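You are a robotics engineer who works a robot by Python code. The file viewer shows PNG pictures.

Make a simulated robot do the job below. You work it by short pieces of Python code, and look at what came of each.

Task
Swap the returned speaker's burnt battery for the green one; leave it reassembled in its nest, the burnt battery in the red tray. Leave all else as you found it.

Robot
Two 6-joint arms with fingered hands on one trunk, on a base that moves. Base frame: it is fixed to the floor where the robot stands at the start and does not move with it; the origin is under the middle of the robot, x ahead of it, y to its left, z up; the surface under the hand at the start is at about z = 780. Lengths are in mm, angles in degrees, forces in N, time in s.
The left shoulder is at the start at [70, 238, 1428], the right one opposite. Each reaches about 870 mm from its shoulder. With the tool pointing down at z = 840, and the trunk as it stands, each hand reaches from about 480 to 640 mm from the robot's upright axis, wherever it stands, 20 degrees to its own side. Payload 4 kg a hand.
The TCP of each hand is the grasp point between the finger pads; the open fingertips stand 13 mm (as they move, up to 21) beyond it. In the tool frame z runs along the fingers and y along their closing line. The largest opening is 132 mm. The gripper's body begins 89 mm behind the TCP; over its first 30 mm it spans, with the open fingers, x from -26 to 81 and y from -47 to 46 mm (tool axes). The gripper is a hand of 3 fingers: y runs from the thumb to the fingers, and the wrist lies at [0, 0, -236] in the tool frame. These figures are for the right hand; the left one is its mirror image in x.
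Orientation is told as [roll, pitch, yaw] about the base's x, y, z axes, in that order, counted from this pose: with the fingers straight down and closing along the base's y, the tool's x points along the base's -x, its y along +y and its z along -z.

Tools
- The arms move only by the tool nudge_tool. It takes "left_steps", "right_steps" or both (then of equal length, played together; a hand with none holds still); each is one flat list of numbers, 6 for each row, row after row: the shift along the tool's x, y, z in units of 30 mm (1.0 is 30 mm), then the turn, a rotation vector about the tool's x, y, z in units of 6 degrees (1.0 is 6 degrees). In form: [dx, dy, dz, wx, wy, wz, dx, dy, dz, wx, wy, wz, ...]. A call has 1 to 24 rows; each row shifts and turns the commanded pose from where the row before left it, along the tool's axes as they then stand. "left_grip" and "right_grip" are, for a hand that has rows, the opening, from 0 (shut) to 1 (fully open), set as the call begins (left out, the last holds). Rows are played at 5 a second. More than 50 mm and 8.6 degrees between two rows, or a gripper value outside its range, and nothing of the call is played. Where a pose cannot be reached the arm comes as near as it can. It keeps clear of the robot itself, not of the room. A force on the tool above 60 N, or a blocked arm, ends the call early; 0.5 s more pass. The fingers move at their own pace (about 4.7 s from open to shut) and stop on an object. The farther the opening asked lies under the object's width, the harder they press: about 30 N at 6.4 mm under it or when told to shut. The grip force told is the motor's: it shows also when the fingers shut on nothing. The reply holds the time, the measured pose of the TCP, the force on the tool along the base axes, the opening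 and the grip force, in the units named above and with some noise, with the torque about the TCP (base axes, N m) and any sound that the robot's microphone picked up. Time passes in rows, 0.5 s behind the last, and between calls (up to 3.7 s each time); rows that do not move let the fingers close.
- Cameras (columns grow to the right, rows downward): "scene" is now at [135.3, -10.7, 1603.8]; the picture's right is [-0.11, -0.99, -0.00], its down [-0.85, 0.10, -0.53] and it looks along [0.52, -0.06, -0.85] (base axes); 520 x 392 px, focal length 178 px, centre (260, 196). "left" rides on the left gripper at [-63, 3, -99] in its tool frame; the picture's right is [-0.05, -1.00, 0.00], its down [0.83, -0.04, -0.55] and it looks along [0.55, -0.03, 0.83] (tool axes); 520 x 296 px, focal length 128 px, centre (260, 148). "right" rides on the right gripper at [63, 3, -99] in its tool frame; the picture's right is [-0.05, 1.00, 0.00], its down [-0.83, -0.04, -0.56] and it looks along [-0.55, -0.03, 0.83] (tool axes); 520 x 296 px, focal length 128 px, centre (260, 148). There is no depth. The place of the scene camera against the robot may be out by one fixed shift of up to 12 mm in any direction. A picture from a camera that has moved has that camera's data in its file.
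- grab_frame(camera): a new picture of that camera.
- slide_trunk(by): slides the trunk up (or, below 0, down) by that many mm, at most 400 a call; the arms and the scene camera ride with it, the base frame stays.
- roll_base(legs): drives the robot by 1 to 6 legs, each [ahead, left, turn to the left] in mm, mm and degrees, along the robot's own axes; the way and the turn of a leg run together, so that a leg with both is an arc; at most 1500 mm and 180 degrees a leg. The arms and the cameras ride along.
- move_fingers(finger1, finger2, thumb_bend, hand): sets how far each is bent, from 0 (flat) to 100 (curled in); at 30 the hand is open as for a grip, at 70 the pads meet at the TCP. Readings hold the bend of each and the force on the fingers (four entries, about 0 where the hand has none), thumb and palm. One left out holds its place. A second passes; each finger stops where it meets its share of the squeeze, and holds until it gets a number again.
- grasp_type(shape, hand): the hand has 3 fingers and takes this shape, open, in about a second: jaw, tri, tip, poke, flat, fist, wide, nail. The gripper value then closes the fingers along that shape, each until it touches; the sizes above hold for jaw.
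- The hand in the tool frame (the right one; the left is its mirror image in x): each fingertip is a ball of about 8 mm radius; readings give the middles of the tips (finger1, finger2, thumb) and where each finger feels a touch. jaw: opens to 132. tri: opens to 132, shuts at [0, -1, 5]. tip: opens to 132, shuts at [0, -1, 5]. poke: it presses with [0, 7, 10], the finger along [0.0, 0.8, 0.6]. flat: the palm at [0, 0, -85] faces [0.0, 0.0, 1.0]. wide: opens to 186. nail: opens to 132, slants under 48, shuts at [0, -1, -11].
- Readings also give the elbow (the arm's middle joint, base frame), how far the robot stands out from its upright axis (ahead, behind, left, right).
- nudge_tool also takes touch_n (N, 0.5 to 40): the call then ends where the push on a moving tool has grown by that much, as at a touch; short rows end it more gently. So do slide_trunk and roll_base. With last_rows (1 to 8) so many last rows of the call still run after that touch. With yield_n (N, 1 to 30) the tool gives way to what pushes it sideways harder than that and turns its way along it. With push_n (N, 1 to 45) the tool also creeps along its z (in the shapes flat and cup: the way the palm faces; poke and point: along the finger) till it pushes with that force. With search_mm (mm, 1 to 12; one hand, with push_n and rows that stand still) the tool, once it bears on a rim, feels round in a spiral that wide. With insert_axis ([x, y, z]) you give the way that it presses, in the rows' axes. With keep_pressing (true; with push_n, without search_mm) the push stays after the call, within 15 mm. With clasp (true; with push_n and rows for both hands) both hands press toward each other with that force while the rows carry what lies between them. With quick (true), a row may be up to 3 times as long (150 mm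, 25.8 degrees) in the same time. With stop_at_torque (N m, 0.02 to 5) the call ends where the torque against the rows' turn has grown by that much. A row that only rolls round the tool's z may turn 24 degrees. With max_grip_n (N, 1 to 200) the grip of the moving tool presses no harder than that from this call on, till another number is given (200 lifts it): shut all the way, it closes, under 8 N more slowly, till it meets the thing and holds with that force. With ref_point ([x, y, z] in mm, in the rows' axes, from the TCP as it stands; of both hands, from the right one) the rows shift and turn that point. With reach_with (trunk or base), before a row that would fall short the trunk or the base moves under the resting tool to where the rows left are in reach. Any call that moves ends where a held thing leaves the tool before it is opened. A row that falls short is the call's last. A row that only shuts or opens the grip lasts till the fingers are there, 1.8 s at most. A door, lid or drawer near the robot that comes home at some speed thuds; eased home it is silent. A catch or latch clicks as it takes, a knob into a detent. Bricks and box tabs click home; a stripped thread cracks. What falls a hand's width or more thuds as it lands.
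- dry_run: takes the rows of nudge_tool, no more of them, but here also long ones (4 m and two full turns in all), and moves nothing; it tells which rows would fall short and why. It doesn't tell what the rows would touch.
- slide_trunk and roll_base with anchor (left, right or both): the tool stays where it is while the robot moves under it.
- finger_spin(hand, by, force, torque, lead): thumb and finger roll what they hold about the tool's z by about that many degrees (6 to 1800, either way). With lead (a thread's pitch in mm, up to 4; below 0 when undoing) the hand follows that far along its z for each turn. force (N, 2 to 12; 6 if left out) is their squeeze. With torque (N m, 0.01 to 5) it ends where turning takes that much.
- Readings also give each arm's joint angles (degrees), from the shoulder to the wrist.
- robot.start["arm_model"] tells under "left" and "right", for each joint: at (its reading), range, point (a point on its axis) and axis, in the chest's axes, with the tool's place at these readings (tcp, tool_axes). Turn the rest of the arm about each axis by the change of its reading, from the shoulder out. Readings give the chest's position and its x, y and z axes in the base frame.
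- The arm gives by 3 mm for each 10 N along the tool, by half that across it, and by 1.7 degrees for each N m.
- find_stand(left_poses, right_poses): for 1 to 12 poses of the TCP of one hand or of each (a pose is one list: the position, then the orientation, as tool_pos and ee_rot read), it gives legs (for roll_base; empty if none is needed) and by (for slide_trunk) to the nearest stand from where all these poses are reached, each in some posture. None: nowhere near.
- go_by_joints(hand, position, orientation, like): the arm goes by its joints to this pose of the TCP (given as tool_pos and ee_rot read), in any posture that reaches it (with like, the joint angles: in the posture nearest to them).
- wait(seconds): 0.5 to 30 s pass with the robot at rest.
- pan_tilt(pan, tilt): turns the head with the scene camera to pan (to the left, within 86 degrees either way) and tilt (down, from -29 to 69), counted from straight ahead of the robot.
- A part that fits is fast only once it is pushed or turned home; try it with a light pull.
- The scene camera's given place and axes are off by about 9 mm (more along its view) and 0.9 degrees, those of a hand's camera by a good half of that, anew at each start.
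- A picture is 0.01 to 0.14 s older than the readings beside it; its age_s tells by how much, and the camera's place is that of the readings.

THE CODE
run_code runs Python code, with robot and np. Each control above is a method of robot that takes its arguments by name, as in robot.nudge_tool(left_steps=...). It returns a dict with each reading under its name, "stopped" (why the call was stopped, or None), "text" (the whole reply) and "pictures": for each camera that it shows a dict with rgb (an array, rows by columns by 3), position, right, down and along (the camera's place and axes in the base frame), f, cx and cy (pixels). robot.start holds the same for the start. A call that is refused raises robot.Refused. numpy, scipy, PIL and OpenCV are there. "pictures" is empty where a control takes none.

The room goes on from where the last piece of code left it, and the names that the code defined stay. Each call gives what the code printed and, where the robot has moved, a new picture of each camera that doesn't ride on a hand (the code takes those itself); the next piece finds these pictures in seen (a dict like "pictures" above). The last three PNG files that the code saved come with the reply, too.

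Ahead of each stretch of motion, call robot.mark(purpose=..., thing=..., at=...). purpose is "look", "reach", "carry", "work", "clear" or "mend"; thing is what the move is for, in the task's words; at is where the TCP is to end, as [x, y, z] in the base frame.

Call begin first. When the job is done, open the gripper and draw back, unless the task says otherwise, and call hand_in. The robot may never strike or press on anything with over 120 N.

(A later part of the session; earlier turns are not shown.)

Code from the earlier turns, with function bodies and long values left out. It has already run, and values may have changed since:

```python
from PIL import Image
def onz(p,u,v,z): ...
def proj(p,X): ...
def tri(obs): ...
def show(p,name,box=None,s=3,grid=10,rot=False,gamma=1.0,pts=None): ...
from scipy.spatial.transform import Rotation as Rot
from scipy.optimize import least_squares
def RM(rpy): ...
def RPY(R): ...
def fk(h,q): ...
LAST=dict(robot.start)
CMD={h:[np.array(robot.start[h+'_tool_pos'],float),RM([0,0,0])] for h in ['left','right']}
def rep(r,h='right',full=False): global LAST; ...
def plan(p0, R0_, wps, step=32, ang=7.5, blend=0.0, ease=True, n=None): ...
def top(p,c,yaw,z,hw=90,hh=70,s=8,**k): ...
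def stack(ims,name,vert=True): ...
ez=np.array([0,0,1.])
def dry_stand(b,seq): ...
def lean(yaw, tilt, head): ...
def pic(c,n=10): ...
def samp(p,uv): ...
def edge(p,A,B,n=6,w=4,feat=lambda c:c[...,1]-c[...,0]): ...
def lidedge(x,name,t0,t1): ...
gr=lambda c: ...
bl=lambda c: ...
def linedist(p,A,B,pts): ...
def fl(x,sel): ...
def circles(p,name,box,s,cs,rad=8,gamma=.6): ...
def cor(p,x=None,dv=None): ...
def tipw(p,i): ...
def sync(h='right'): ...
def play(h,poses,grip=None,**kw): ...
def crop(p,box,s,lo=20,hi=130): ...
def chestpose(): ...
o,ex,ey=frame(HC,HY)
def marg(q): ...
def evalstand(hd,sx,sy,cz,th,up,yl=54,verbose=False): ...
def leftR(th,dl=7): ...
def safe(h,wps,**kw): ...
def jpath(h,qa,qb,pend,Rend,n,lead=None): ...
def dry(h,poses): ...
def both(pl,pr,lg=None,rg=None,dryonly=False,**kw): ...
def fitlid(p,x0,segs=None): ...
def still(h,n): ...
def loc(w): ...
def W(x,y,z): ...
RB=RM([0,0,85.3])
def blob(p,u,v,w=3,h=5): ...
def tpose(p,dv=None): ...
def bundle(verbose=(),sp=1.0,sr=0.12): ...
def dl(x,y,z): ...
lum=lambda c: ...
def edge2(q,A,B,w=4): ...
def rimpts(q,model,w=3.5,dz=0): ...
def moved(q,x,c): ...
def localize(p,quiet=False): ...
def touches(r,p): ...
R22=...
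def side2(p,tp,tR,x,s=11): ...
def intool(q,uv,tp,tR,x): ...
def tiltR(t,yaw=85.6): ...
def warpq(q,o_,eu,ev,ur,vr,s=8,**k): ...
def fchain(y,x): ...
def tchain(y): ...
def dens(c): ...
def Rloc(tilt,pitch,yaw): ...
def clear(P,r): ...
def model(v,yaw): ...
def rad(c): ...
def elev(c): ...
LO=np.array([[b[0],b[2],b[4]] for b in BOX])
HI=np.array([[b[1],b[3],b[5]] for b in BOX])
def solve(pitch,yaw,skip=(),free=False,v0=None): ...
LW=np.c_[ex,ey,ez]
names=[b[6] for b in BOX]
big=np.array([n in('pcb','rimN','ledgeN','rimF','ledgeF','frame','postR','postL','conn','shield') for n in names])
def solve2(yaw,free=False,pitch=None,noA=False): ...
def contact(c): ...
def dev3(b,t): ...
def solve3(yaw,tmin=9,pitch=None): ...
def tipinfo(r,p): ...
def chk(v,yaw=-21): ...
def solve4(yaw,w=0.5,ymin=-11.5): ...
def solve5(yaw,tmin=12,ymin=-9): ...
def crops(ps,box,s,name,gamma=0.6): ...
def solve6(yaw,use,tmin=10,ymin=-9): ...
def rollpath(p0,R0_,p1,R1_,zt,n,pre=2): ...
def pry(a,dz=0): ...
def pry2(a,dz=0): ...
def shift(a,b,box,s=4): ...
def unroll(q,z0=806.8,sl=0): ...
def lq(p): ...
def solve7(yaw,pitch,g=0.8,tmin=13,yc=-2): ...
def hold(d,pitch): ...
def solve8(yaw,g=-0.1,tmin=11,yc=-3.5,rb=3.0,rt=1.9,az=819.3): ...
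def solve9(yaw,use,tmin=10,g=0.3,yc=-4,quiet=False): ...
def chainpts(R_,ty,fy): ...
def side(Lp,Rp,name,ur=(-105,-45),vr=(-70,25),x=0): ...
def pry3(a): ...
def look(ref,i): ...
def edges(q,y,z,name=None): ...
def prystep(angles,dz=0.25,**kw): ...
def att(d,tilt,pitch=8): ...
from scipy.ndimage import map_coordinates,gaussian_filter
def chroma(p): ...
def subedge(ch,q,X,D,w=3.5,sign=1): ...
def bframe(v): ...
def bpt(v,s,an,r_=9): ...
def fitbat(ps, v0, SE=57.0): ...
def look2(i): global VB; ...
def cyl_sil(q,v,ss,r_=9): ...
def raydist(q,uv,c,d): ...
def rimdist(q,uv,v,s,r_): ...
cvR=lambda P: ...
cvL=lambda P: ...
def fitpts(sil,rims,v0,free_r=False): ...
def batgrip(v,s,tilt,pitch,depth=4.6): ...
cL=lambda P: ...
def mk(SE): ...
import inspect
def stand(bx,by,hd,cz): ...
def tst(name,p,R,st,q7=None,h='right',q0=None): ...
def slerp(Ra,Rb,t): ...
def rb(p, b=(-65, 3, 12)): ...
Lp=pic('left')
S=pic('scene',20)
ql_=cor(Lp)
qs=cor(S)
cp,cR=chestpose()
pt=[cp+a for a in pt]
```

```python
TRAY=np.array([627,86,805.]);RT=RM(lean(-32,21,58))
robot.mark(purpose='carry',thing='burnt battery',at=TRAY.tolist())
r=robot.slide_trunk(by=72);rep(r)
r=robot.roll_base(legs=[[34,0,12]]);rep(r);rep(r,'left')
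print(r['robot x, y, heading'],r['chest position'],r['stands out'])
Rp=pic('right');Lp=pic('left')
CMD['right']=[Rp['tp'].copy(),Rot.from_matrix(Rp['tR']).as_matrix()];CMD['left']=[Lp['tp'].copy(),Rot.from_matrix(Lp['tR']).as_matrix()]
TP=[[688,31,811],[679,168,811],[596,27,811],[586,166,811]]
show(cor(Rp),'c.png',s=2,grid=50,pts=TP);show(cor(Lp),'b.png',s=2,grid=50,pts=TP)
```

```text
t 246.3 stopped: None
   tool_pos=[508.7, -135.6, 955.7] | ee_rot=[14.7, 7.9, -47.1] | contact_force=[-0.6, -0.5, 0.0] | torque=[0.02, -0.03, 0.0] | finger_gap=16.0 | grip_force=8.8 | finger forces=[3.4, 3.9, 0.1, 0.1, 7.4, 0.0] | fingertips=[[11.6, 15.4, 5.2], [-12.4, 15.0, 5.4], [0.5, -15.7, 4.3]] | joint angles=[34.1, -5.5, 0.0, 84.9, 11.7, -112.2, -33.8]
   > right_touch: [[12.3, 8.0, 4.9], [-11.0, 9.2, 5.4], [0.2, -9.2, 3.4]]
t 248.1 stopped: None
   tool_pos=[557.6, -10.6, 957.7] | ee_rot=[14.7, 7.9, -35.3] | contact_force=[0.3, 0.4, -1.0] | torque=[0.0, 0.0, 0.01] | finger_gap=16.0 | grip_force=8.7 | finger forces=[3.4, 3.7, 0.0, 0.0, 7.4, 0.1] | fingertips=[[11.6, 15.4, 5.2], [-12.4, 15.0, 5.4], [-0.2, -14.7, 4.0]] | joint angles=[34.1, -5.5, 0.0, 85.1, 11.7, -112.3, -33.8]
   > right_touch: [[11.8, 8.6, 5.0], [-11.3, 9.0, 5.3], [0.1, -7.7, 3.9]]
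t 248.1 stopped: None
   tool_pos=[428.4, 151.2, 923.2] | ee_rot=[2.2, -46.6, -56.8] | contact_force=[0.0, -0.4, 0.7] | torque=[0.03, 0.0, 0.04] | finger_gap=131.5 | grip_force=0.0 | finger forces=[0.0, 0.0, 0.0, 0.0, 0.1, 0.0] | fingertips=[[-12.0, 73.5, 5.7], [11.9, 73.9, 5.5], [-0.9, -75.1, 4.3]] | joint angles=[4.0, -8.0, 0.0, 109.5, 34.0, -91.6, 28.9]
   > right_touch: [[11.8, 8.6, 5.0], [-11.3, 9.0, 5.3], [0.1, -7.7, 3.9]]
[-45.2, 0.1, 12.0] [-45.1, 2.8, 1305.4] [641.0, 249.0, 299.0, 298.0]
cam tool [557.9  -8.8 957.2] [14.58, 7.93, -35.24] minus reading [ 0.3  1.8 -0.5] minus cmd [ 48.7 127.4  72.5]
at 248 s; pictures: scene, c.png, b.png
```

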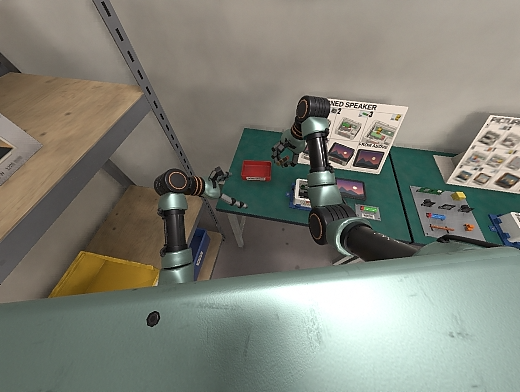

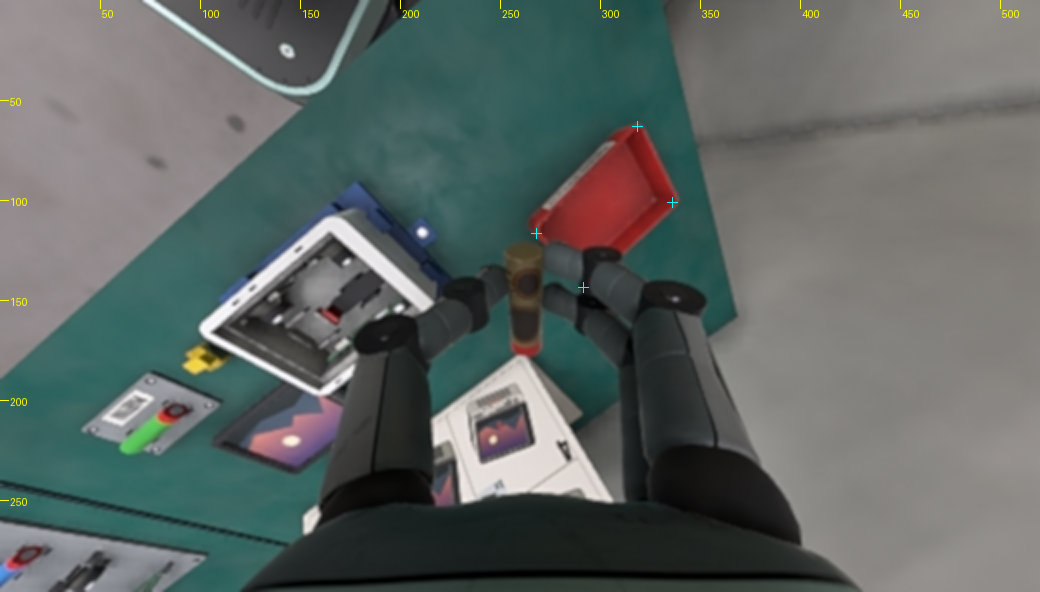

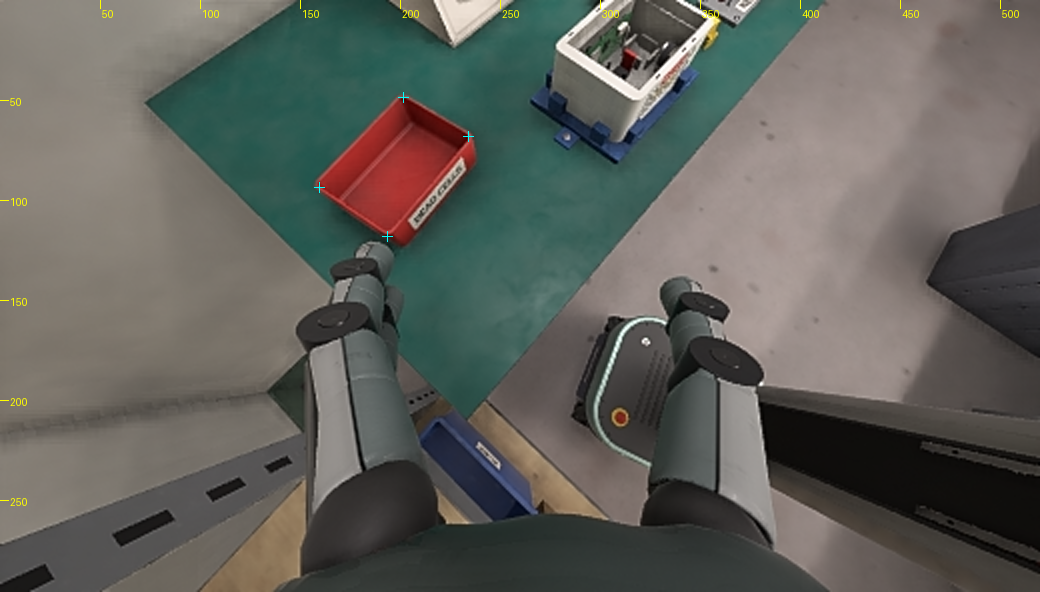

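```python
RV1=Rp
TRAY=np.array([629,86,805.])
ps=plan(*CMD['right'],[(np.array([614,68,862.]),slerp(CMD['right'][1],RT,.85)),(TRAY+[-1,-1,17],RT)],step=32,blend=.8)
if dry('right',ps):
    r=play('right',ps)
    Rp=pic('right');Lp=pic('left')
    show(cor(Rp),'c.png',(130,20,400,240),s=4,grid=20,pts=TP,gamma=.8);show(cor(Lp),'b.png',(130,10,290,140),s=6,grid=20,pts=TP)
```

```text
7 rows; max 30.0 mm 2.0 deg; every row is in reach
right fingertips at the last pose, as now bent (base frame): [[626.0, 104.0, 823.0], [646.0, 92.0, 823.0], [621.0, 74.0, 813.0]]
t 249.9 stopped: None
   tool_pos=[628.4, 85.9, 821.4] | ee_rot=[20.9, -0.1, -32.0] | contact_force=[0.6, 0.5, -0.7] | torque=[0.02, 0.01, 0.0] | finger_gap=16.1 | grip_force=9.4 | finger forces=[4.0, 3.9, 0.0, 0.0, 8.0, 0.0] | fingertips=[[11.6, 15.4, 5.2], [-12.4, 15.0, 5.4], [0.3, -14.4, 2.8]] | joint angles=[43.8, -11.9, 0.0, 41.1, 4.7, -68.8, -40.2]
   > right_touch: [[12.6, 9.3, 4.3], [-11.2, 8.6, 4.8], [0.3, -9.2, 3.5]]
   > right joints allow a turn about the tool's z of: [210.0, -130.0]
cam tool [628.   85.7 823.2] [20.71, -0.14, -32.0] minus reading [-0.4 -0.2  1.8] minus cmd [-0.   0.7  1.2]
at 250 s; pictures: scene, c.png, b.png
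```

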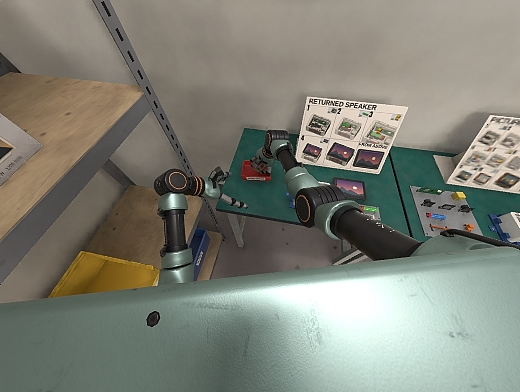

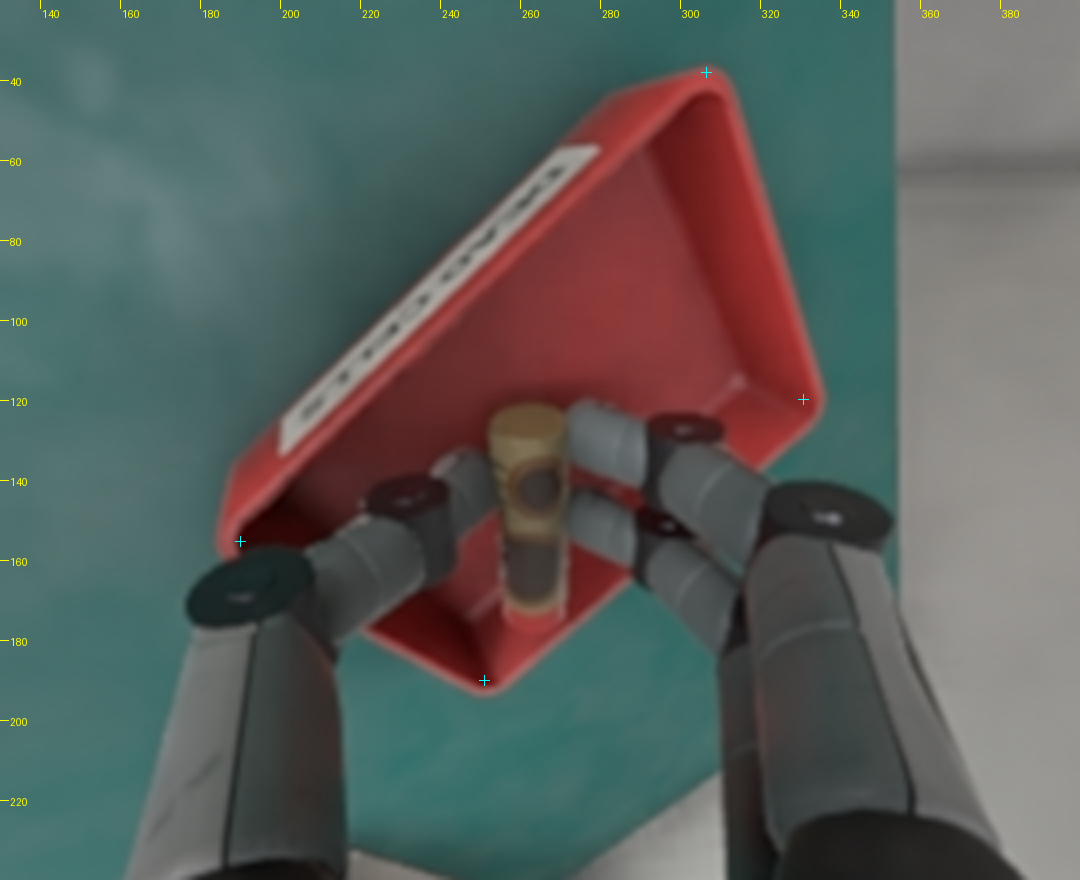

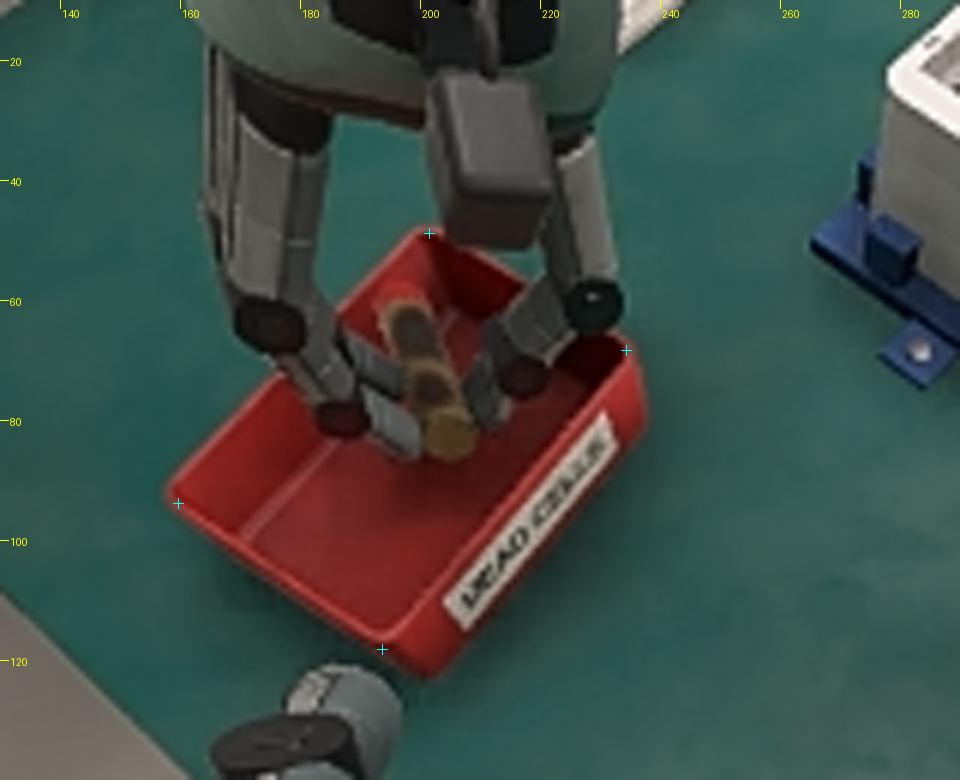

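```python
p0=CMD['right'][0].copy();pe=np.array([629.5,90,803.])
ps=[(p0+(pe-p0)*t,RT) for t in (.25,.55,.8,1)]
assert dry('right',ps)
robot.mark(purpose='carry',thing='burnt battery',at=pe.tolist())
r=play('right',ps,touch_n=2.5)
robot.mark(purpose='clear',thing='burnt battery',at=[610,60,880])
r=play('right',still('right',1),grip=0.22)
Rp=pic('right');Lp=pic('left')
show(cor(Rp),'c.png',(130,20,400,240),s=4,grid=20,pts=TP,gamma=.8);show(cor(Lp),'b.png',(130,10,290,140),s=6,grid=20,pts=TP)
```

```text
4 rows; max 5.9 mm 0.0 deg; every row is in reach
right fingertips at the last pose, as now bent (base frame): [[627.0, 109.0, 804.0], [648.0, 97.0, 804.0], [622.0, 79.0, 795.0]]
t 251.8 stopped: None
   tool_pos=[629.1, 89.1, 803.5] | ee_rot=[20.9, -0.1, -32.0] | contact_force=[0.3, 0.3, -0.8] | torque=[0.0, 0.0, 0.01] | finger_gap=16.1 | grip_force=8.9 | finger forces=[4.0, 3.9, 0.0, 0.0, 8.0, 0.0] | fingertips=[[11.6, 15.4, 5.2], [-12.4, 15.0, 5.4], [0.3, -14.4, 2.8]] | joint angles=[46.2, -11.6, 0.0, 33.3, 5.3, -63.5, -40.5]
   > right_touch: [[12.1, 8.8, 4.1], [-11.1, 8.4, 4.6], [-0.5, -8.1, 3.0]]
   > right joints allow a turn about the tool's z of: [210.0, -130.0]
t 253.4 stopped: None
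   tool_pos=[629.9, 89.0, 807.2] | ee_rot=[21.0, -0.2, -32.0] | contact_force=[0.8, 1.7, 4.1] | torque=[-0.07, 0.07, -0.01] | finger_gap=29.3 | grip_force=0.1 | finger forces=[0.1, 0.0, 0.1, 0.0, 4.9, 0.1] | fingertips=[[11.6, 21.8, 4.7], [-12.1, 22.4, 5.7], [-0.5, -23.4, 4.0]] | joint angles=[46.5, -11.7, 0.0, 33.2, 5.3, -63.5, -40.4]
   > left_mean force: [0.15, -0.11, -0.14]
   > right_mean force: [0.27, 0.41, 1.59]
   > right_touch: [-, -, [2.0, -25.7, 13.5]]
   > right joints allow a turn about the tool's z of: [210.0, -130.0]
cam tool [631.9  91.2 807. ] [20.83, -0.26, -32.04] minus reading [ 2.   2.2 -0.2] minus cmd [2.4 1.2 4. ]
at 254 s; pictures: scene, c.png, b.png
```

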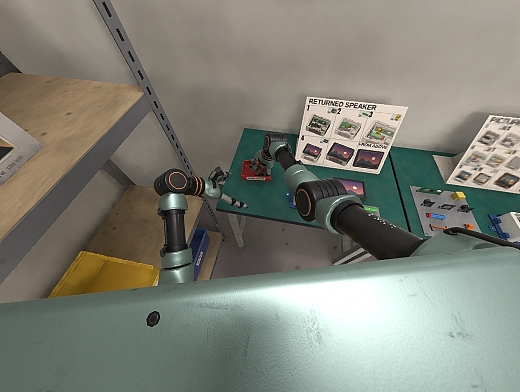

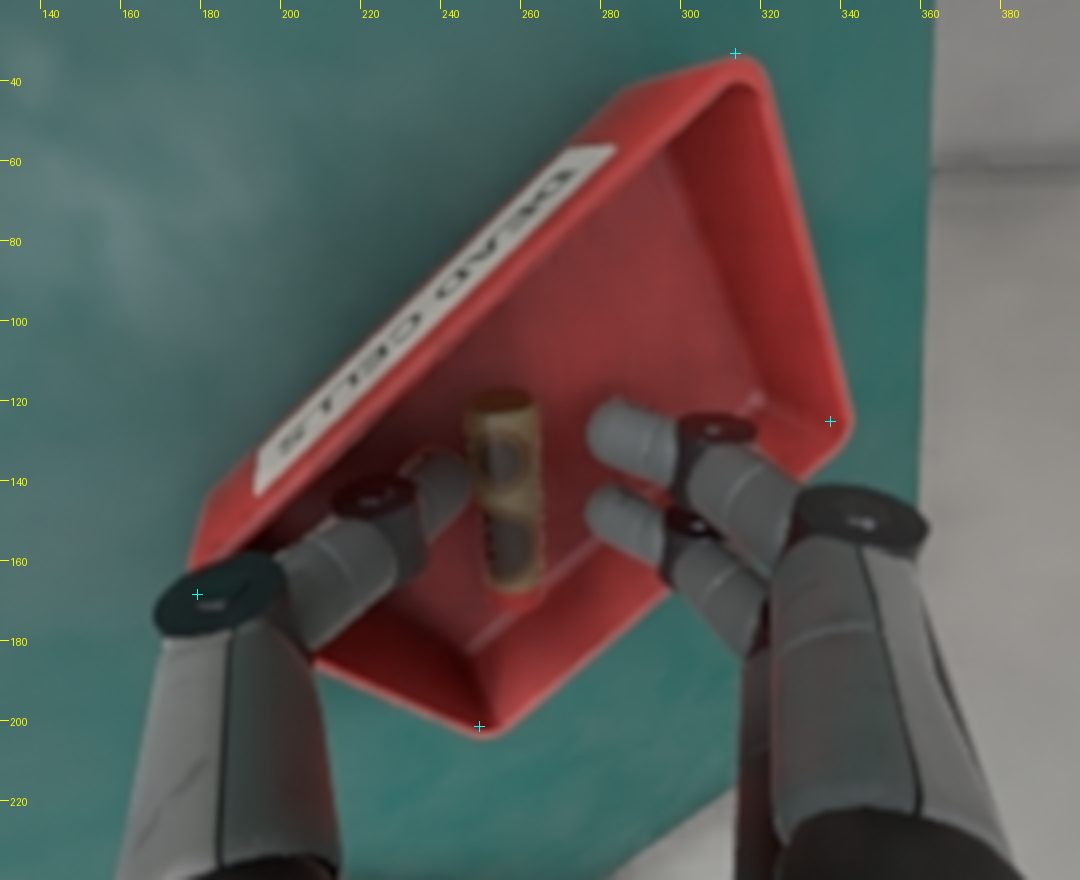

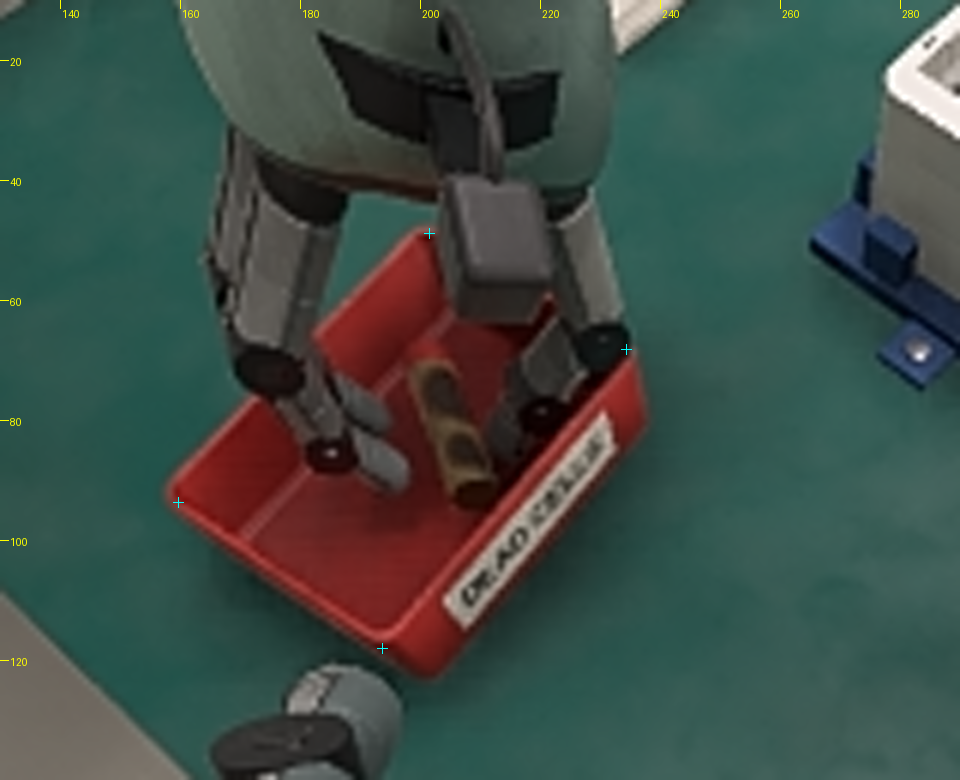

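```python
S=pic('scene',30)
G=np.array([475,-403,796.])
for p,nm,s,hw in [(S,'a.png',18,26),(RV1,'b.png',11,42),(R22,'c.png',7,68)]:
    q=cor(p);u,v=proj(q,G);u=int(u);v=int(v);H,Wd=q['rgb'].shape[:2]
    show(q,nm,(max(u-hw,0),max(v-int(hw*.75),0),min(u+hw,Wd),min(v+int(hw*.75),H)),s=s,grid=10,pts=[G,G+32.5*ey,G-32.5*ey],gamma=.85)
```

```text
at 254 s; pictures: a.png, b.png, c.png
```

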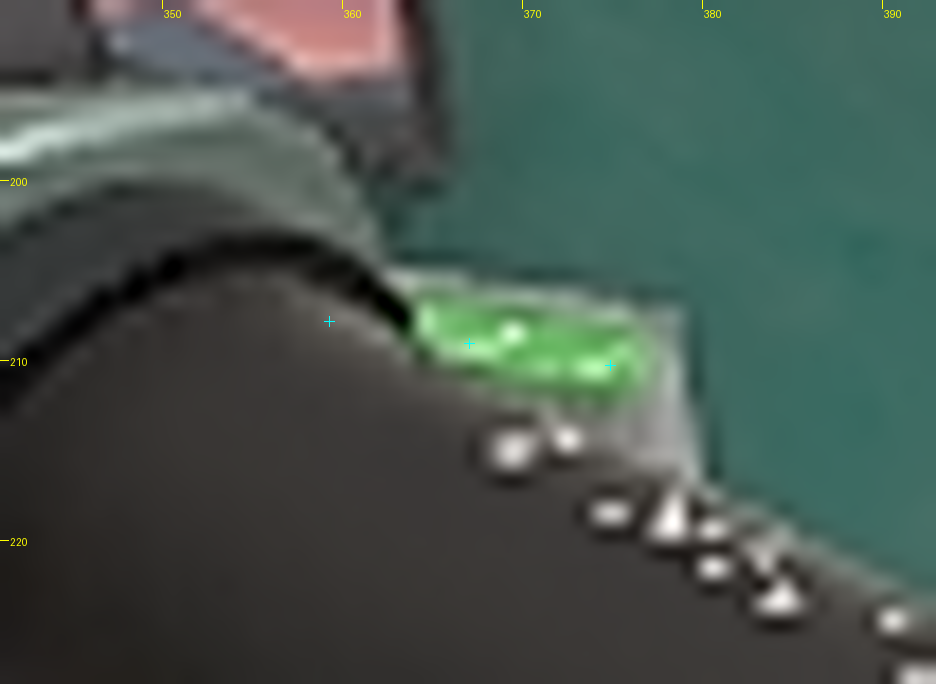

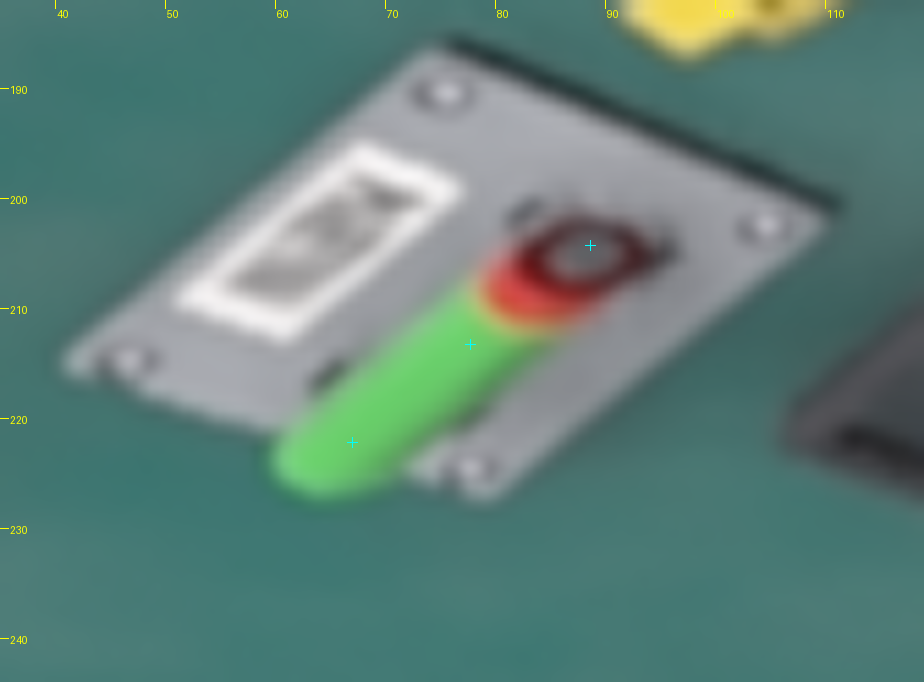

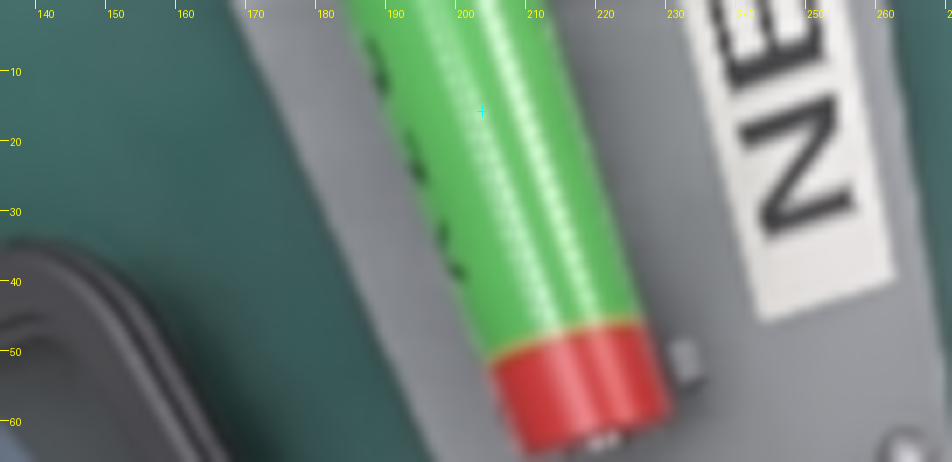

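```python
print([(n,np.round(l,1).tolist(),np.round(h,1).tolist()) for n,l,h in zip(names,LO,HI)])
def chk2(v,yaw=0):
    B,A_,T_=model(np.array(v,float),yaw);out=[]
    for n,c,r_ in(('B',B,7.8+1.6*big),('A',A_,7.8+1.6*big),('T',T_,8+1.5*big)):
        cl=clear(dens(c),r_);i=np.argsort(cl)[:3];out.append(n+' '+','.join('%s %.1f'%(names[k],cl[k]) for k in i))
    return out
for tilt in (0,4,8):
  for zc in (816,814):
    for op in (15.3,19):
        R=Rloc(tilt,0,0);p=np.array([4.4,18,zc])-R@np.array([0,0,7.5])
        print(tilt,zc,op,np.round(p,1),chk2([*p,tilt,0,op,op,op]))
print(RPY(LW@Rloc(5,0,0)),RPY(LW@Rloc(5,0,0)))
```

```text
[('pcb', [32.3, -48.5, 790.0], [34.0, 52.0, 828.0]), ('shield', [30.0, 12.0, 808.0], [33.0, 30.4, 822.5]), ('conn', [26.3, -34.4, 818.0], [33.0, -19.8, 825.3]), ('rimN', [-54.0, -75.0, 790.0], [-45.9, 75.0, 843.0]), ('ledgeN', [-50.0, -75.0, 790.0], [-42.5, 75.0, 831.9]), ('rimF', [46.8, -75.0, 790.0], [55.0, 75.0, 843.0]), ('ledgeF', [41.0, -75.0, 790.0], [50.0, 75.0, 831.9]), ('clipN', [-8.6, 7.4, 790.0], [-4.9, 28.4, 810.3]), ('clipF', [13.7, 7.4, 790.0], [17.4, 28.4, 810.3]), ('red', [-4.9, -21.0, 790.0], [13.7, -16.3, 815.5]), ('floor', [-50.0, -75.0, 780.0], [50.0, 75.0, 796.0]), ('rimR', [-54.0, -75.0, 790.0], [54.0, -68.7, 843.0]), ('rimL', [-54.0, 59.0, 790.0], [54.0, 75.0, 843.0]), ('frame', [-45.0, -65.0, 790.0], [-40.9, 56.0, 824.2]), ('postR', [-41.0, -33.0, 790.0], [-36.0, -22.0, 822.5]), ('postL', [-41.0, 14.0, 790.0], [-36.0, 25.0, 822.5]), ('drvR', [-41.0, -58.0, 790.0], [-20.0, -36.0, 820.0]), ('drvL', [-41.0, 32.0, 790.0], [-20.0, 56.0, 820.0])]
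0 816 15.3 [  4.4  18.  823.5] ['B clipN 0.5,ledgeN 5.8,rimN 5.8', 'A drvL -2.2,clipN 0.6,ledgeN 5.8', 'T pcb -2.0,shield -1.7,clipF 1.2']
0 816 19 [  4.4  18.  823.5] ['B clipN 2.2,ledgeN 3.5,rimN 3.9', 'A drvL -4.3,clipN 2.2,ledgeN 3.5', 'T pcb -5.0,shield -4.8,rimF 0.5']
0 814 15.3 [  4.4  18.  821.5] ['B clipN -1.3,ledgeN 5.1,rimN 5.2', 'A drvL -3.5,clipN -1.3,postL 4.8', 'T pcb -2.8,shield -2.5,clipF -0.7']
0 814 19 [  4.4  18.  821.5] ['B clipN 0.7,ledgeN 3.1,rimN 3.3', 'A drvL -5.3,clipN 0.8,ledgeN 3.1', 'T pcb -5.8,shield -5.6,rimF -0.7']
4 816 15.3 [  3.9  18.  823.5] ['B clipN -0.4,rimN 2.9,ledgeN 3.6', 'A drvL -3.6,clipN -0.4,rimN 2.9', 'T shield -0.5,pcb -0.5,clipF 2.2']
4 816 19 [  3.9  18.  823.5] ['B rimN 1.1,clipN 1.3,ledgeN 1.5', 'A drvL -5.3,rimN 1.1,clipN 1.3', 'T shield -3.8,pcb -3.5,ledgeF 3.3']
4 814 15.3 [  3.9  18.  821.5] ['B clipN -2.2,rimN 2.2,ledgeN 2.9', 'A drvL -4.7,clipN -2.2,rimN 2.2', 'T shield -1.3,pcb -1.2,clipF 0.2']
4 814 19 [  3.9  18.  821.5] ['B clipN -0.0,rimN 0.3,ledgeN 0.9', 'A drvL -5.7,clipN -0.0,rimN 0.3', 'T shield -4.5,pcb -4.2,clipF 2.0']
8 816 15.3 [  3.4  18.  823.4] ['B clipN -1.4,rimN -0.2,ledgeN 1.3', 'A drvL -4.7,clipN -1.3,rimN -0.2', 'T shield 0.5,pcb 1.0,clipF 3.1']
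8 816 19 [  3.4  18.  823.4] ['B rimN -1.9,ledgeN -0.7,clipN 0.4', 'A drvL -5.8,rimN -1.9,ledgeN -0.7', 'T shield -2.7,pcb -2.1,clipF 4.7']
8 814 15.3 [  3.4  18.  821.4] ['B clipN -3.1,rimN -0.9,ledgeN 0.5', 'A drvL -5.7,clipN -3.0,rimN -0.9', 'T shield -0.1,pcb 0.4,clipF 1.2']
8 814 19 [  3.4  18.  821.4] ['B rimN -2.8,ledgeN -1.5,clipN -0.7', 'A drvL -5.8,rimN -2.8,ledgeN -1.5', 'T shield -3.3,pcb -2.7,clipF 2.9']
[-5.   0.  85.3] [-5.   0.  85.3]
at 254 s; pictures: none, as the robot has not moved
```

```python
RPK=RM([-6,0,-94.5])
p0=CMD['right'][0].copy()
wps=[(p0+[0,0,22],RT),(p0+[-12,-20,62],slerp(RT,RPK,.06)),(np.array([545,-120,897.]),slerp(RT,RPK,.5)),(np.array([490,-300,885.]),slerp(RT,RPK,.9)),(np.array([476,-402,840.]),RPK)]
ps=plan(*CMD['right'],wps,step=40,blend=.6)
assert dry('right',ps)
print([np.round(p[0]).tolist() for p in ps])
robot.mark(purpose='reach',thing='green battery',at=[475.5,-402,803])
r=play('right',ps)
Rp=pic('right',25);G1=Rp
show(cor(Rp),'c.png',(200,60,320,170),s=9,grid=10,pts=[G,G+32.5*ey,G-32.5*ey],gamma=.9)
Lp=pic('left',20);show(cor(Lp),'b.png',(140,0,400,140),s=4,grid=20)
```

```text
16 rows; max 38.3 mm 5.5 deg; every row is in reach
right fingertips at the last pose, as now bent (base frame): [[497.0, -392.0, 832.0], [495.0, -416.0, 832.0], [452.0, -400.0, 837.0]]
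[[628.0, 88.0, 822.0], [620.0, 73.0, 854.0], [608.0, 45.0, 869.0], [594.0, 9.0, 875.0], [581.0, -26.0, 881.0], [567.0, -62.0, 887.0], [554.0, -97.0, 893.0], [541.0, -133.0, 896.0], [530.0, -169.0, 894.0], [519.0, -206.0, 891.0], [508.0, -243.0, 889.0], [496.0, -279.0, 886.0], [488.0, -315.0, 878.0], [483.0, -350.0, 863.0], [478.0, -385.0, 848.0], [476.0, -402.0, 840.0]]
t 258.1 stopped: None
   tool_pos=[473.3, -402.1, 838.8] | ee_rot=[-5.9, 0.1, -94.6] | contact_force=[0.4, -1.0, -0.1] | torque=[0.0, -0.01, -0.02] | finger_gap=29.2 | grip_force=0.1 | finger forces=[0.0, 0.1, 0.0, 0.0, 0.0, 0.0] | fingertips=[[11.6, 21.8, 4.7], [-12.1, 22.4, 5.7], [-0.2, -23.8, 4.3]] | joint angles=[8.7, 43.9, 0.0, 82.4, 44.4, -98.8, 11.3]
   > right joints allow a turn about the tool's z of: [160.0, -180.0]
cam tool [ 473.2 -401.9  840.1] [-6.05, 0.01, -94.61] minus reading [-0.1  0.2  1.3] minus cmd [-2.8  0.1  0.1]
at 258 s; pictures: scene, c.png, b.png
```

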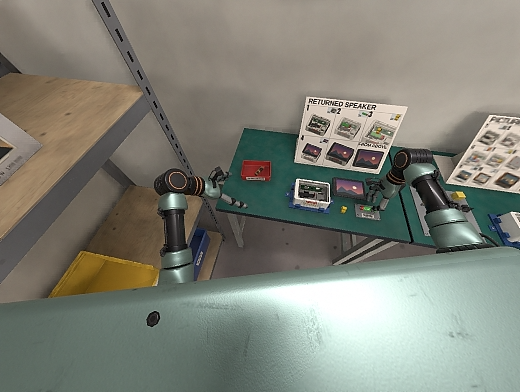

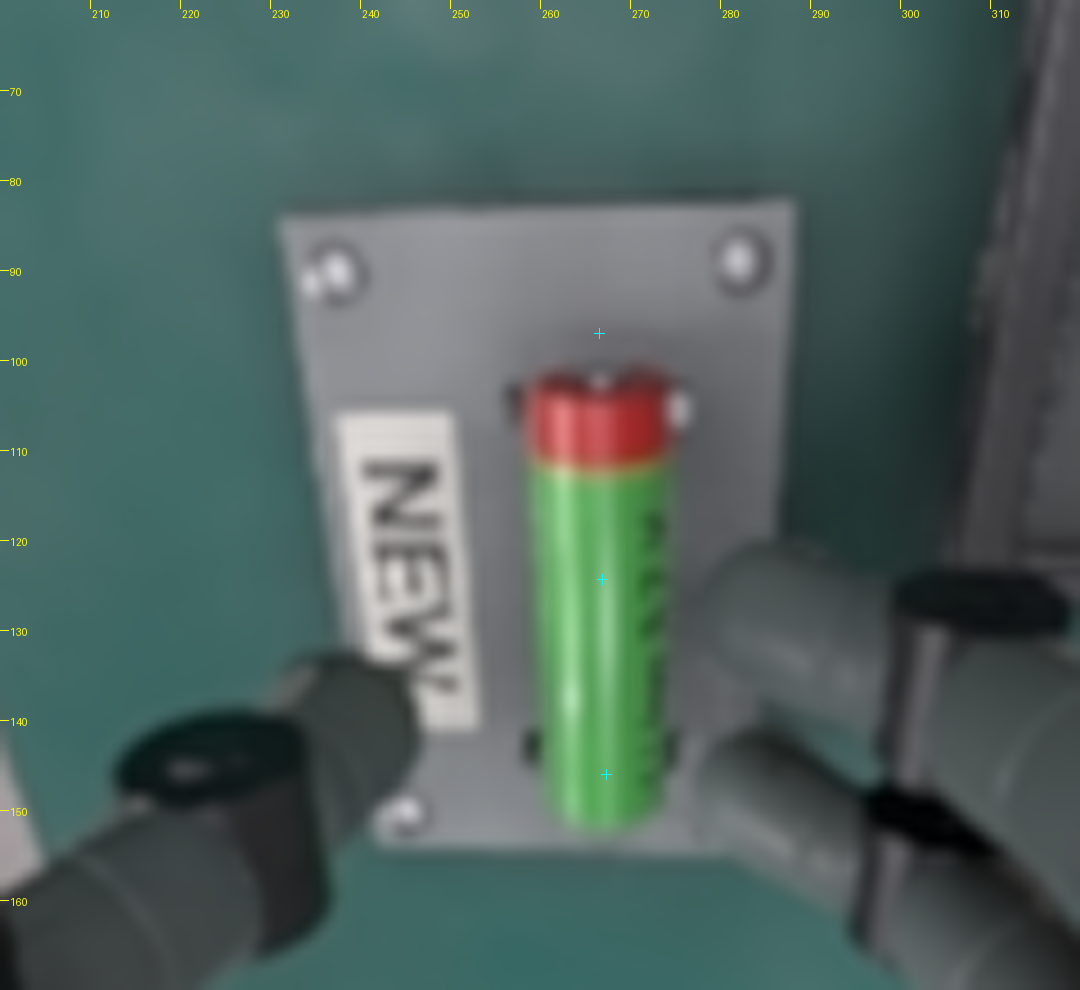

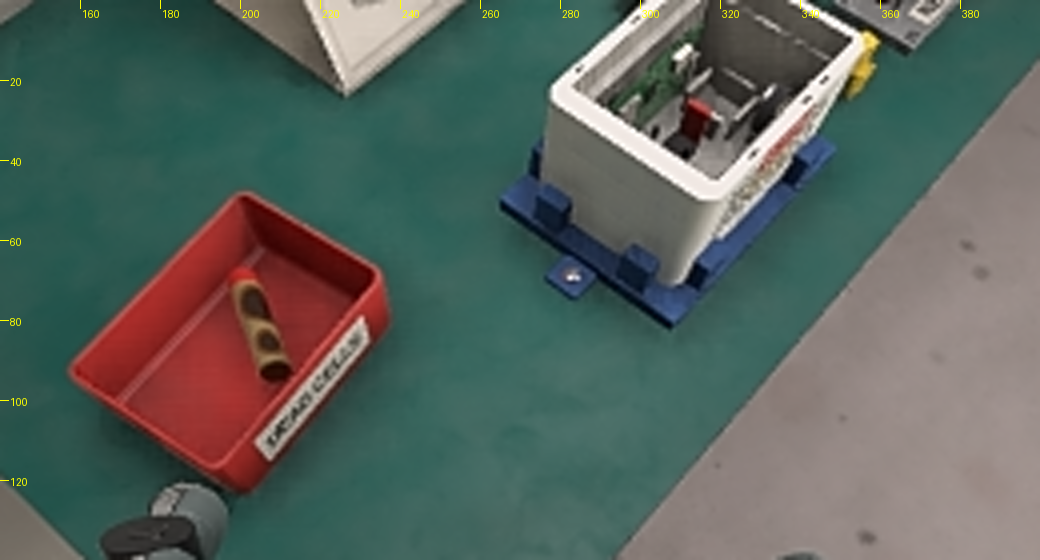

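```python
def gch(p):
    a=np.asarray(p['rgb']).astype(float)
    return ((a[...,0]-a[...,1])/255).astype(np.float32),((a[...,1]-(a[...,0]+a[...,2])/2)/255).astype(np.float32)
def gframe(v):
    y,t=np.radians(v[3:5]);d=np.array([np.cos(y)*np.cos(t),np.sin(y)*np.cos(t),np.sin(t)]);a=np.cross(d,ez);a/=np.linalg.norm(a);return np.array(v[:3]),d,a,np.cross(a,d)
def gpt(v,s,an,r_=9):
    c,d,a,b=gframe(v);return c+s*d+r_*(np.sin(np.radians(an))*a+np.cos(np.radians(an))*b)
def fitgreen(qs,v0,sig=(50,50,50,50,50),SE=57.,ss=(6,12,18,24,30,36,42,48,53),quiet=False,end=True):
    v=np.array(v0,float);v0=v.copy()
    for it in range(5):
        obs=[];c,d,a,b=gframe(v)
        for q in qs:
            red,grn=gch(q);w=q['position']-c;a0=np.degrees(np.arctan2(w@a,w@b));sa=np.degrees(np.arccos(9/np.hypot(w@a,w@b)))
            def add(ch,s,an,D,wd,th):
                u=proj(q,gpt(v,s,an))
                if not(5<u[0]<514 and 5<u[1]<290): return
                e=subedge(ch,q,gpt(v,s,an),D,wd,-1)
                if e and e[1]>th: obs.append((q,s,an,e[0],D))
            for an in a0+np.arange(-40,41,10):
                add(red,0,an,d,3.5,.05)
                if end and w@d<SE: add(grn,SE,an,d,4,.03)
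            for s,ch in [(-4,red),(-2.5,red)]+[(s,grn) for s in ss]:
                for sg in(-1,1):
                    an=a0+sg*sa;add(ch,s,an,gpt(v,s,an,10)-gpt(v,s,an),3,.03)
        def f(x):
            out=[]
            for q,s,an,uv,D in obs:
                X=gpt(x,s,an);u0=proj(q,X);n_=proj(q,X+D)-u0;out.append((u0-uv)@n_/np.linalg.norm(n_))
            return np.r_[out,.1*(x-v0)/np.array(sig)]
        s_=least_squares(f,v,loss='soft_l1',f_scale=.4);v=s_.x
    c,d,a,b=gframe(v)
    if not quiet:
        print('ring',np.round(c,1).tolist(),'yaw %.1f tilt %.1f'%tuple(v[3:]),'centre',np.round(c+24.5*d,1).tolist(),'n',len(obs),'med %.2f'%np.median(abs(s_.fun)),'res ring/end/side',[round(float(np.mean([r for r,ob in zip(s_.fun,obs) if fn(ob[1])] or [0])),2) for fn in (lambda s:s==0,lambda s:s==SE,lambda s:0<s<SE)])
    return v
g0=[476.7,-385,795.8,-95,0]
ga=fitgreen([cor(G1)],g0,sig=(50,50,.01,50,.01))
gb=fitgreen([cor(G1)],ga,sig=(50,50,50,50,.01))
gc=fitgreen([cor(R22)],[477,-383,795.8,-95,0],sig=(50,50,.01,50,.01))
gd=fitgreen([cor(G1),cor(R22)],ga,sig=(50,50,50,50,.01))
ge=fitgreen([cor(G1),cor(RV1)],ga,sig=(50,50,50,50,.01))
q=cor(G1)
for uv in [(257,105),(275.5,105),(259,143),(274.5,143.5)]: print([np.round(onz(q,*uv,z),1).tolist() for z in (787,791)])
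print('plate',[np.round(onz(q,*uv,786.8),1).tolist() for uv in [(230.7,83.7),(288.5,82),(241.5,154.5)]])
localize(RV1);print(RV1['tp2']-RV1['tp'])
```

```text
ring [476.1, -384.6, 795.8] yaw -95.2 tilt -0.0 centre [473.9, -409.0, 795.8] n 40 med 0.35 res ring/end/side [-0.33, 1.24, 0.34]
ring [475.4, -387.2, 789.0] yaw -95.3 tilt -0.0 centre [473.2, -411.6, 789.0] n 40 med 0.07 res ring/end/side [0.0, -0.0, 0.05]
ring [476.6, -383.8, 795.8] yaw -95.0 tilt -0.0 centre [474.4, -408.2, 795.8] n 20 med 0.04 res ring/end/side [-0.01, 0.0, 0.31]
ring [476.6, -383.9, 795.3] yaw -95.6 tilt -0.0 centre [474.2, -408.3, 795.3] n 60 med 0.26 res ring/end/side [-0.49, 0.72, 0.24]
ring [475.7, -386.3, 791.3] yaw -95.0 tilt -0.0 centre [473.6, -410.7, 791.3] n 77 med 0.25 res ring/end/side [-0.38, 0.16, 0.24]
[[464.3, -380.5, 787.0], [464.9, -379.4, 791.0]]
[[486.8, -382.7, 787.0], [486.9, -381.6, 791.0]]
[[459.5, -435.1, 787.0], [460.3, -432.7, 791.0]]
[[482.1, -437.4, 787.0], [482.3, -434.9, 791.0]]
plate [[437.3, -353.7, 786.8], [502.3, -359.5, 786.8], [428.6, -454.9, 786.8]]
tcp local [31.77, 153.6, 957.68] rpy [14.61, 7.88, -34.96] n 82 med 0.18 shift [-0.14, -0.09, 0.52, -0.01, -0.06, 0.27] cmd local [ -17.5 -244.9  840. ]
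[-0.1 -0.1  0.5]
at 258 s; pictures: none, as the robot has not moved
```

```python
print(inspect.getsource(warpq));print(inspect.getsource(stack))
def prof(q,v,an=0,r_=9,ss=np.arange(-16,64,.25)):
    uv=np.array([proj(q,gpt(v,s,an,r_)) for s in ss]);a=np.asarray(q['rgb']).astype(float)
    return ss,np.array([map_coordinates(a[...,k],[uv[:,1]-.5,uv[:,0]-.5],order=3,mode='nearest') for k in range(3)]).T
ims=[]
for p,v in((G1,ga),(R22,gc)):
    c,d,a,b=gframe(v)
    for dz in (9,0,-5):
        ims.append(warpq(cor(p),c+[0,0,dz],d,-a,(-20,65),(-18,18),6))
print(type(ims[0]),getattr(ims[0],'size',None))
A=[np.asarray(i) for i in ims]
Image.fromarray(np.hstack([np.vstack(A[:3]),np.vstack(A[3:])]).astype(np.uint8)).save('a.png')
```

```text
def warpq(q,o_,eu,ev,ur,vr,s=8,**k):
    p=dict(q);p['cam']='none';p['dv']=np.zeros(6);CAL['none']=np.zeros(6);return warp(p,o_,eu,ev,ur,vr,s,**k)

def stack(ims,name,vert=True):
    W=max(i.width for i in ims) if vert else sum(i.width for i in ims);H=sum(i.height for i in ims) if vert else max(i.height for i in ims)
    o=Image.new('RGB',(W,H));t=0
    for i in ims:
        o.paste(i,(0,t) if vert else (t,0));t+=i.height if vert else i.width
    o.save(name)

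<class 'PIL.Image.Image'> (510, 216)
at 258 s; pictures: a.png
```

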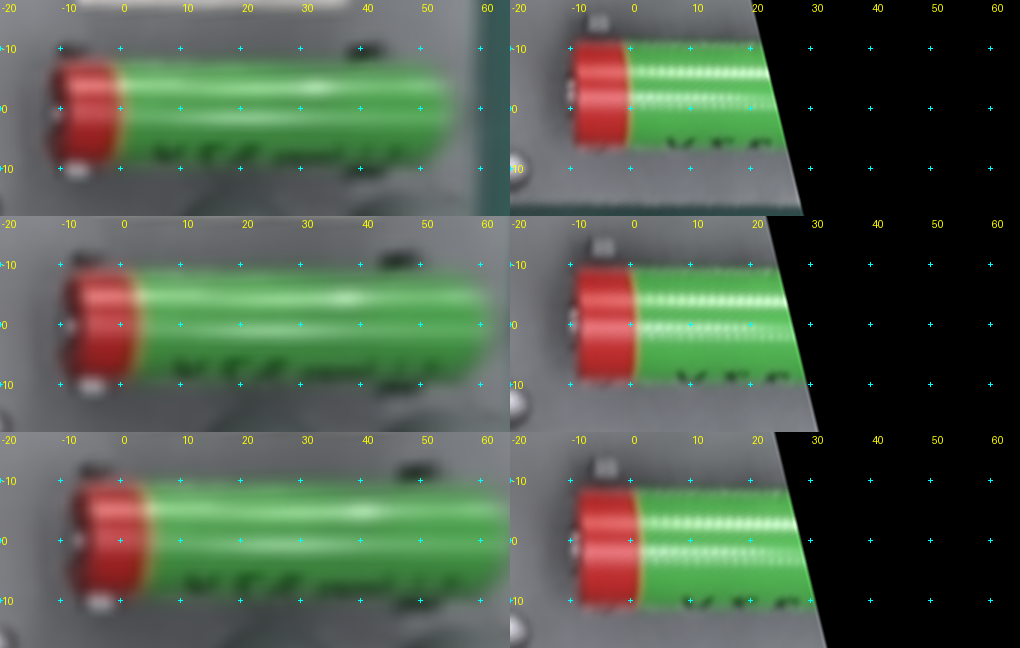

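```python
for zc in (818,817,816):
    for op in (15.3,18):
        R=Rloc(6,0,0);p=np.array([4.4,11.6,zc])-R@np.array([0,0,7.5]);print(zc,op,np.round(p,1),chk2([*p,6,0,op,op,op]))
CMD['right'][0]=G1['tp'].copy()
RPK=RM([-6,0,-95.1]);c,d,a,b=gframe(ga);PK=c+17*d-RPK@np.array([0,0,7.0]);print(PK)
p0=CMD['right'][0].copy()
ps=[(np.r_[p0[:2]+(PK-p0)[:2]*u,PK[2]+h],RPK) for u,h in ((.5,30),(1,18),(1,9),(1,4),(1,1.5),(1,0))]
robot.mark(purpose='reach',thing='green battery',at=PK.tolist())
r=play('right',ps,touch_n=2)
Rp=pic('right',20);G2=Rp
g2=fitgreen([cor(G2)],ga,sig=(50,50,50,50,.01),SE=55,ss=(18,42,48,52))
g3=fitgreen([cor(G1),cor(G2)],ga,sig=(50,50,50,50,.01),SE=55,ss=(42,48,52))
for g in (g2,g3):
    c,d,a,b=gframe(g);print('ring in tool',np.round(Rp['tR'].T@(c-Rp['tp']),1),'end',np.round(Rp['tR'].T@(c+55*d-Rp['tp']),1))
show(cor(Rp),'c.png',(200,80,320,190),s=9,grid=10,pts=[gpt(g2,s,an) for s in(-9,0,55) for an in(-85,0,85)],gamma=.9)
```

```text
818 15.3 [  3.6  11.6 825.5] ['B rimN 2.1,ledgeN 3.3,clipN 3.8', 'A clipN 0.8,drvL 1.8,rimN 2.1', 'T shield 0.7,pcb 1.0,clipF 4.6']
818 18 [  3.6  11.6 825.5] ['B rimN 0.9,ledgeN 1.7,frame 4.1', 'A rimN 0.9,drvL 1.1,clipN 1.7', 'T shield -1.7,pcb -1.3,clipF 5.6']
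817 15.3 [  3.6  11.6 824.5] ['B rimN 1.8,ledgeN 3.0,clipN 3.2', 'A clipN -0.1,drvL 1.4,rimN 1.8', 'T shield 0.3,pcb 0.6,clipF 3.6']
817 18 [  3.6  11.6 824.5] ['B rimN 0.4,ledgeN 1.3,frame 3.5', 'A rimN 0.4,drvL 0.9,clipN 0.9', 'T shield -2.0,pcb -1.6,clipF 4.6']
816 15.3 [  3.6  11.6 823.5] ['B rimN 1.5,ledgeN 2.5,clipN 2.5', 'A clipN -1.1,drvL 1.1,rimN 1.5', 'T shield 0.0,pcb 0.3,clipF 2.6']
816 18 [  3.6  11.6 823.5] ['B rimN 0.0,ledgeN 1.0,frame 2.8', 'A rimN 0.0,clipN 0.1,postL 0.7', 'T shield -2.3,pcb -2.0,clipF 3.7']
[ 475.3 -401.6  802.7]
t 260.8 stopped: stopped in row 6 (right hand): the force on the tool changed by as much as was asked; the commanded pose now lies on the row's line, as far along as the tool got
   tool_pos=[476.9, -401.6, 802.4] | ee_rot=[-5.9, 0.0, -95.1] | contact_force=[-0.1, -1.5, 2.2] | torque=[-0.05, -0.07, -0.03] | finger_gap=29.0 | grip_force=0.0 | finger forces=[0.1, 1.9, 0.1, 0.0, 0.0, 0.0] | fingertips=[[11.6, 21.8, 4.7], [-12.1, 22.4, 5.7], [-0.2, -23.8, 4.3]] | joint angles=[10.2, 39.7, 0.0, 75.7, 39.7, -94.8, 8.0]
   > right_touch: [-, [-11.5, 20.6, 14.4], -]
   > right joints allow a turn about the tool's z of: [160.0, -180.0]
   > stopped in row 6 (right hand): the force on the tool changed by as much as was asked; the commanded pose now lies on the row's line, as far along as the tool got
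sync [ 476.8 -400.9  803.6] [-6.08, -0.08, -95.03]
cam tool [ 476.8 -400.9  803.6] [-6.08, -0.08, -95.03] minus reading [-0.1  0.7  1.2] minus cmd [0. 0. 0.]
ring [475.4, -385.3, 794.4] yaw -95.1 tilt -0.0 centre [473.2, -409.7, 794.4] n 30 med 0.09 res ring/end/side [0.01, -0.02, 0.24]
ring [475.6, -385.4, 794.3] yaw -95.0 tilt -0.0 centre [473.4, -409.8, 794.3] n 56 med 0.13 res ring/end/side [-0.0, -0.01, 0.23]
ring in tool [15.5 -1.8  9.4] end [-39.5  -1.8   9.4]
ring in tool [15.4 -1.6  9.4] end [-39.6  -1.6   9.5]
at 261 s; pictures: scene, c.png
```

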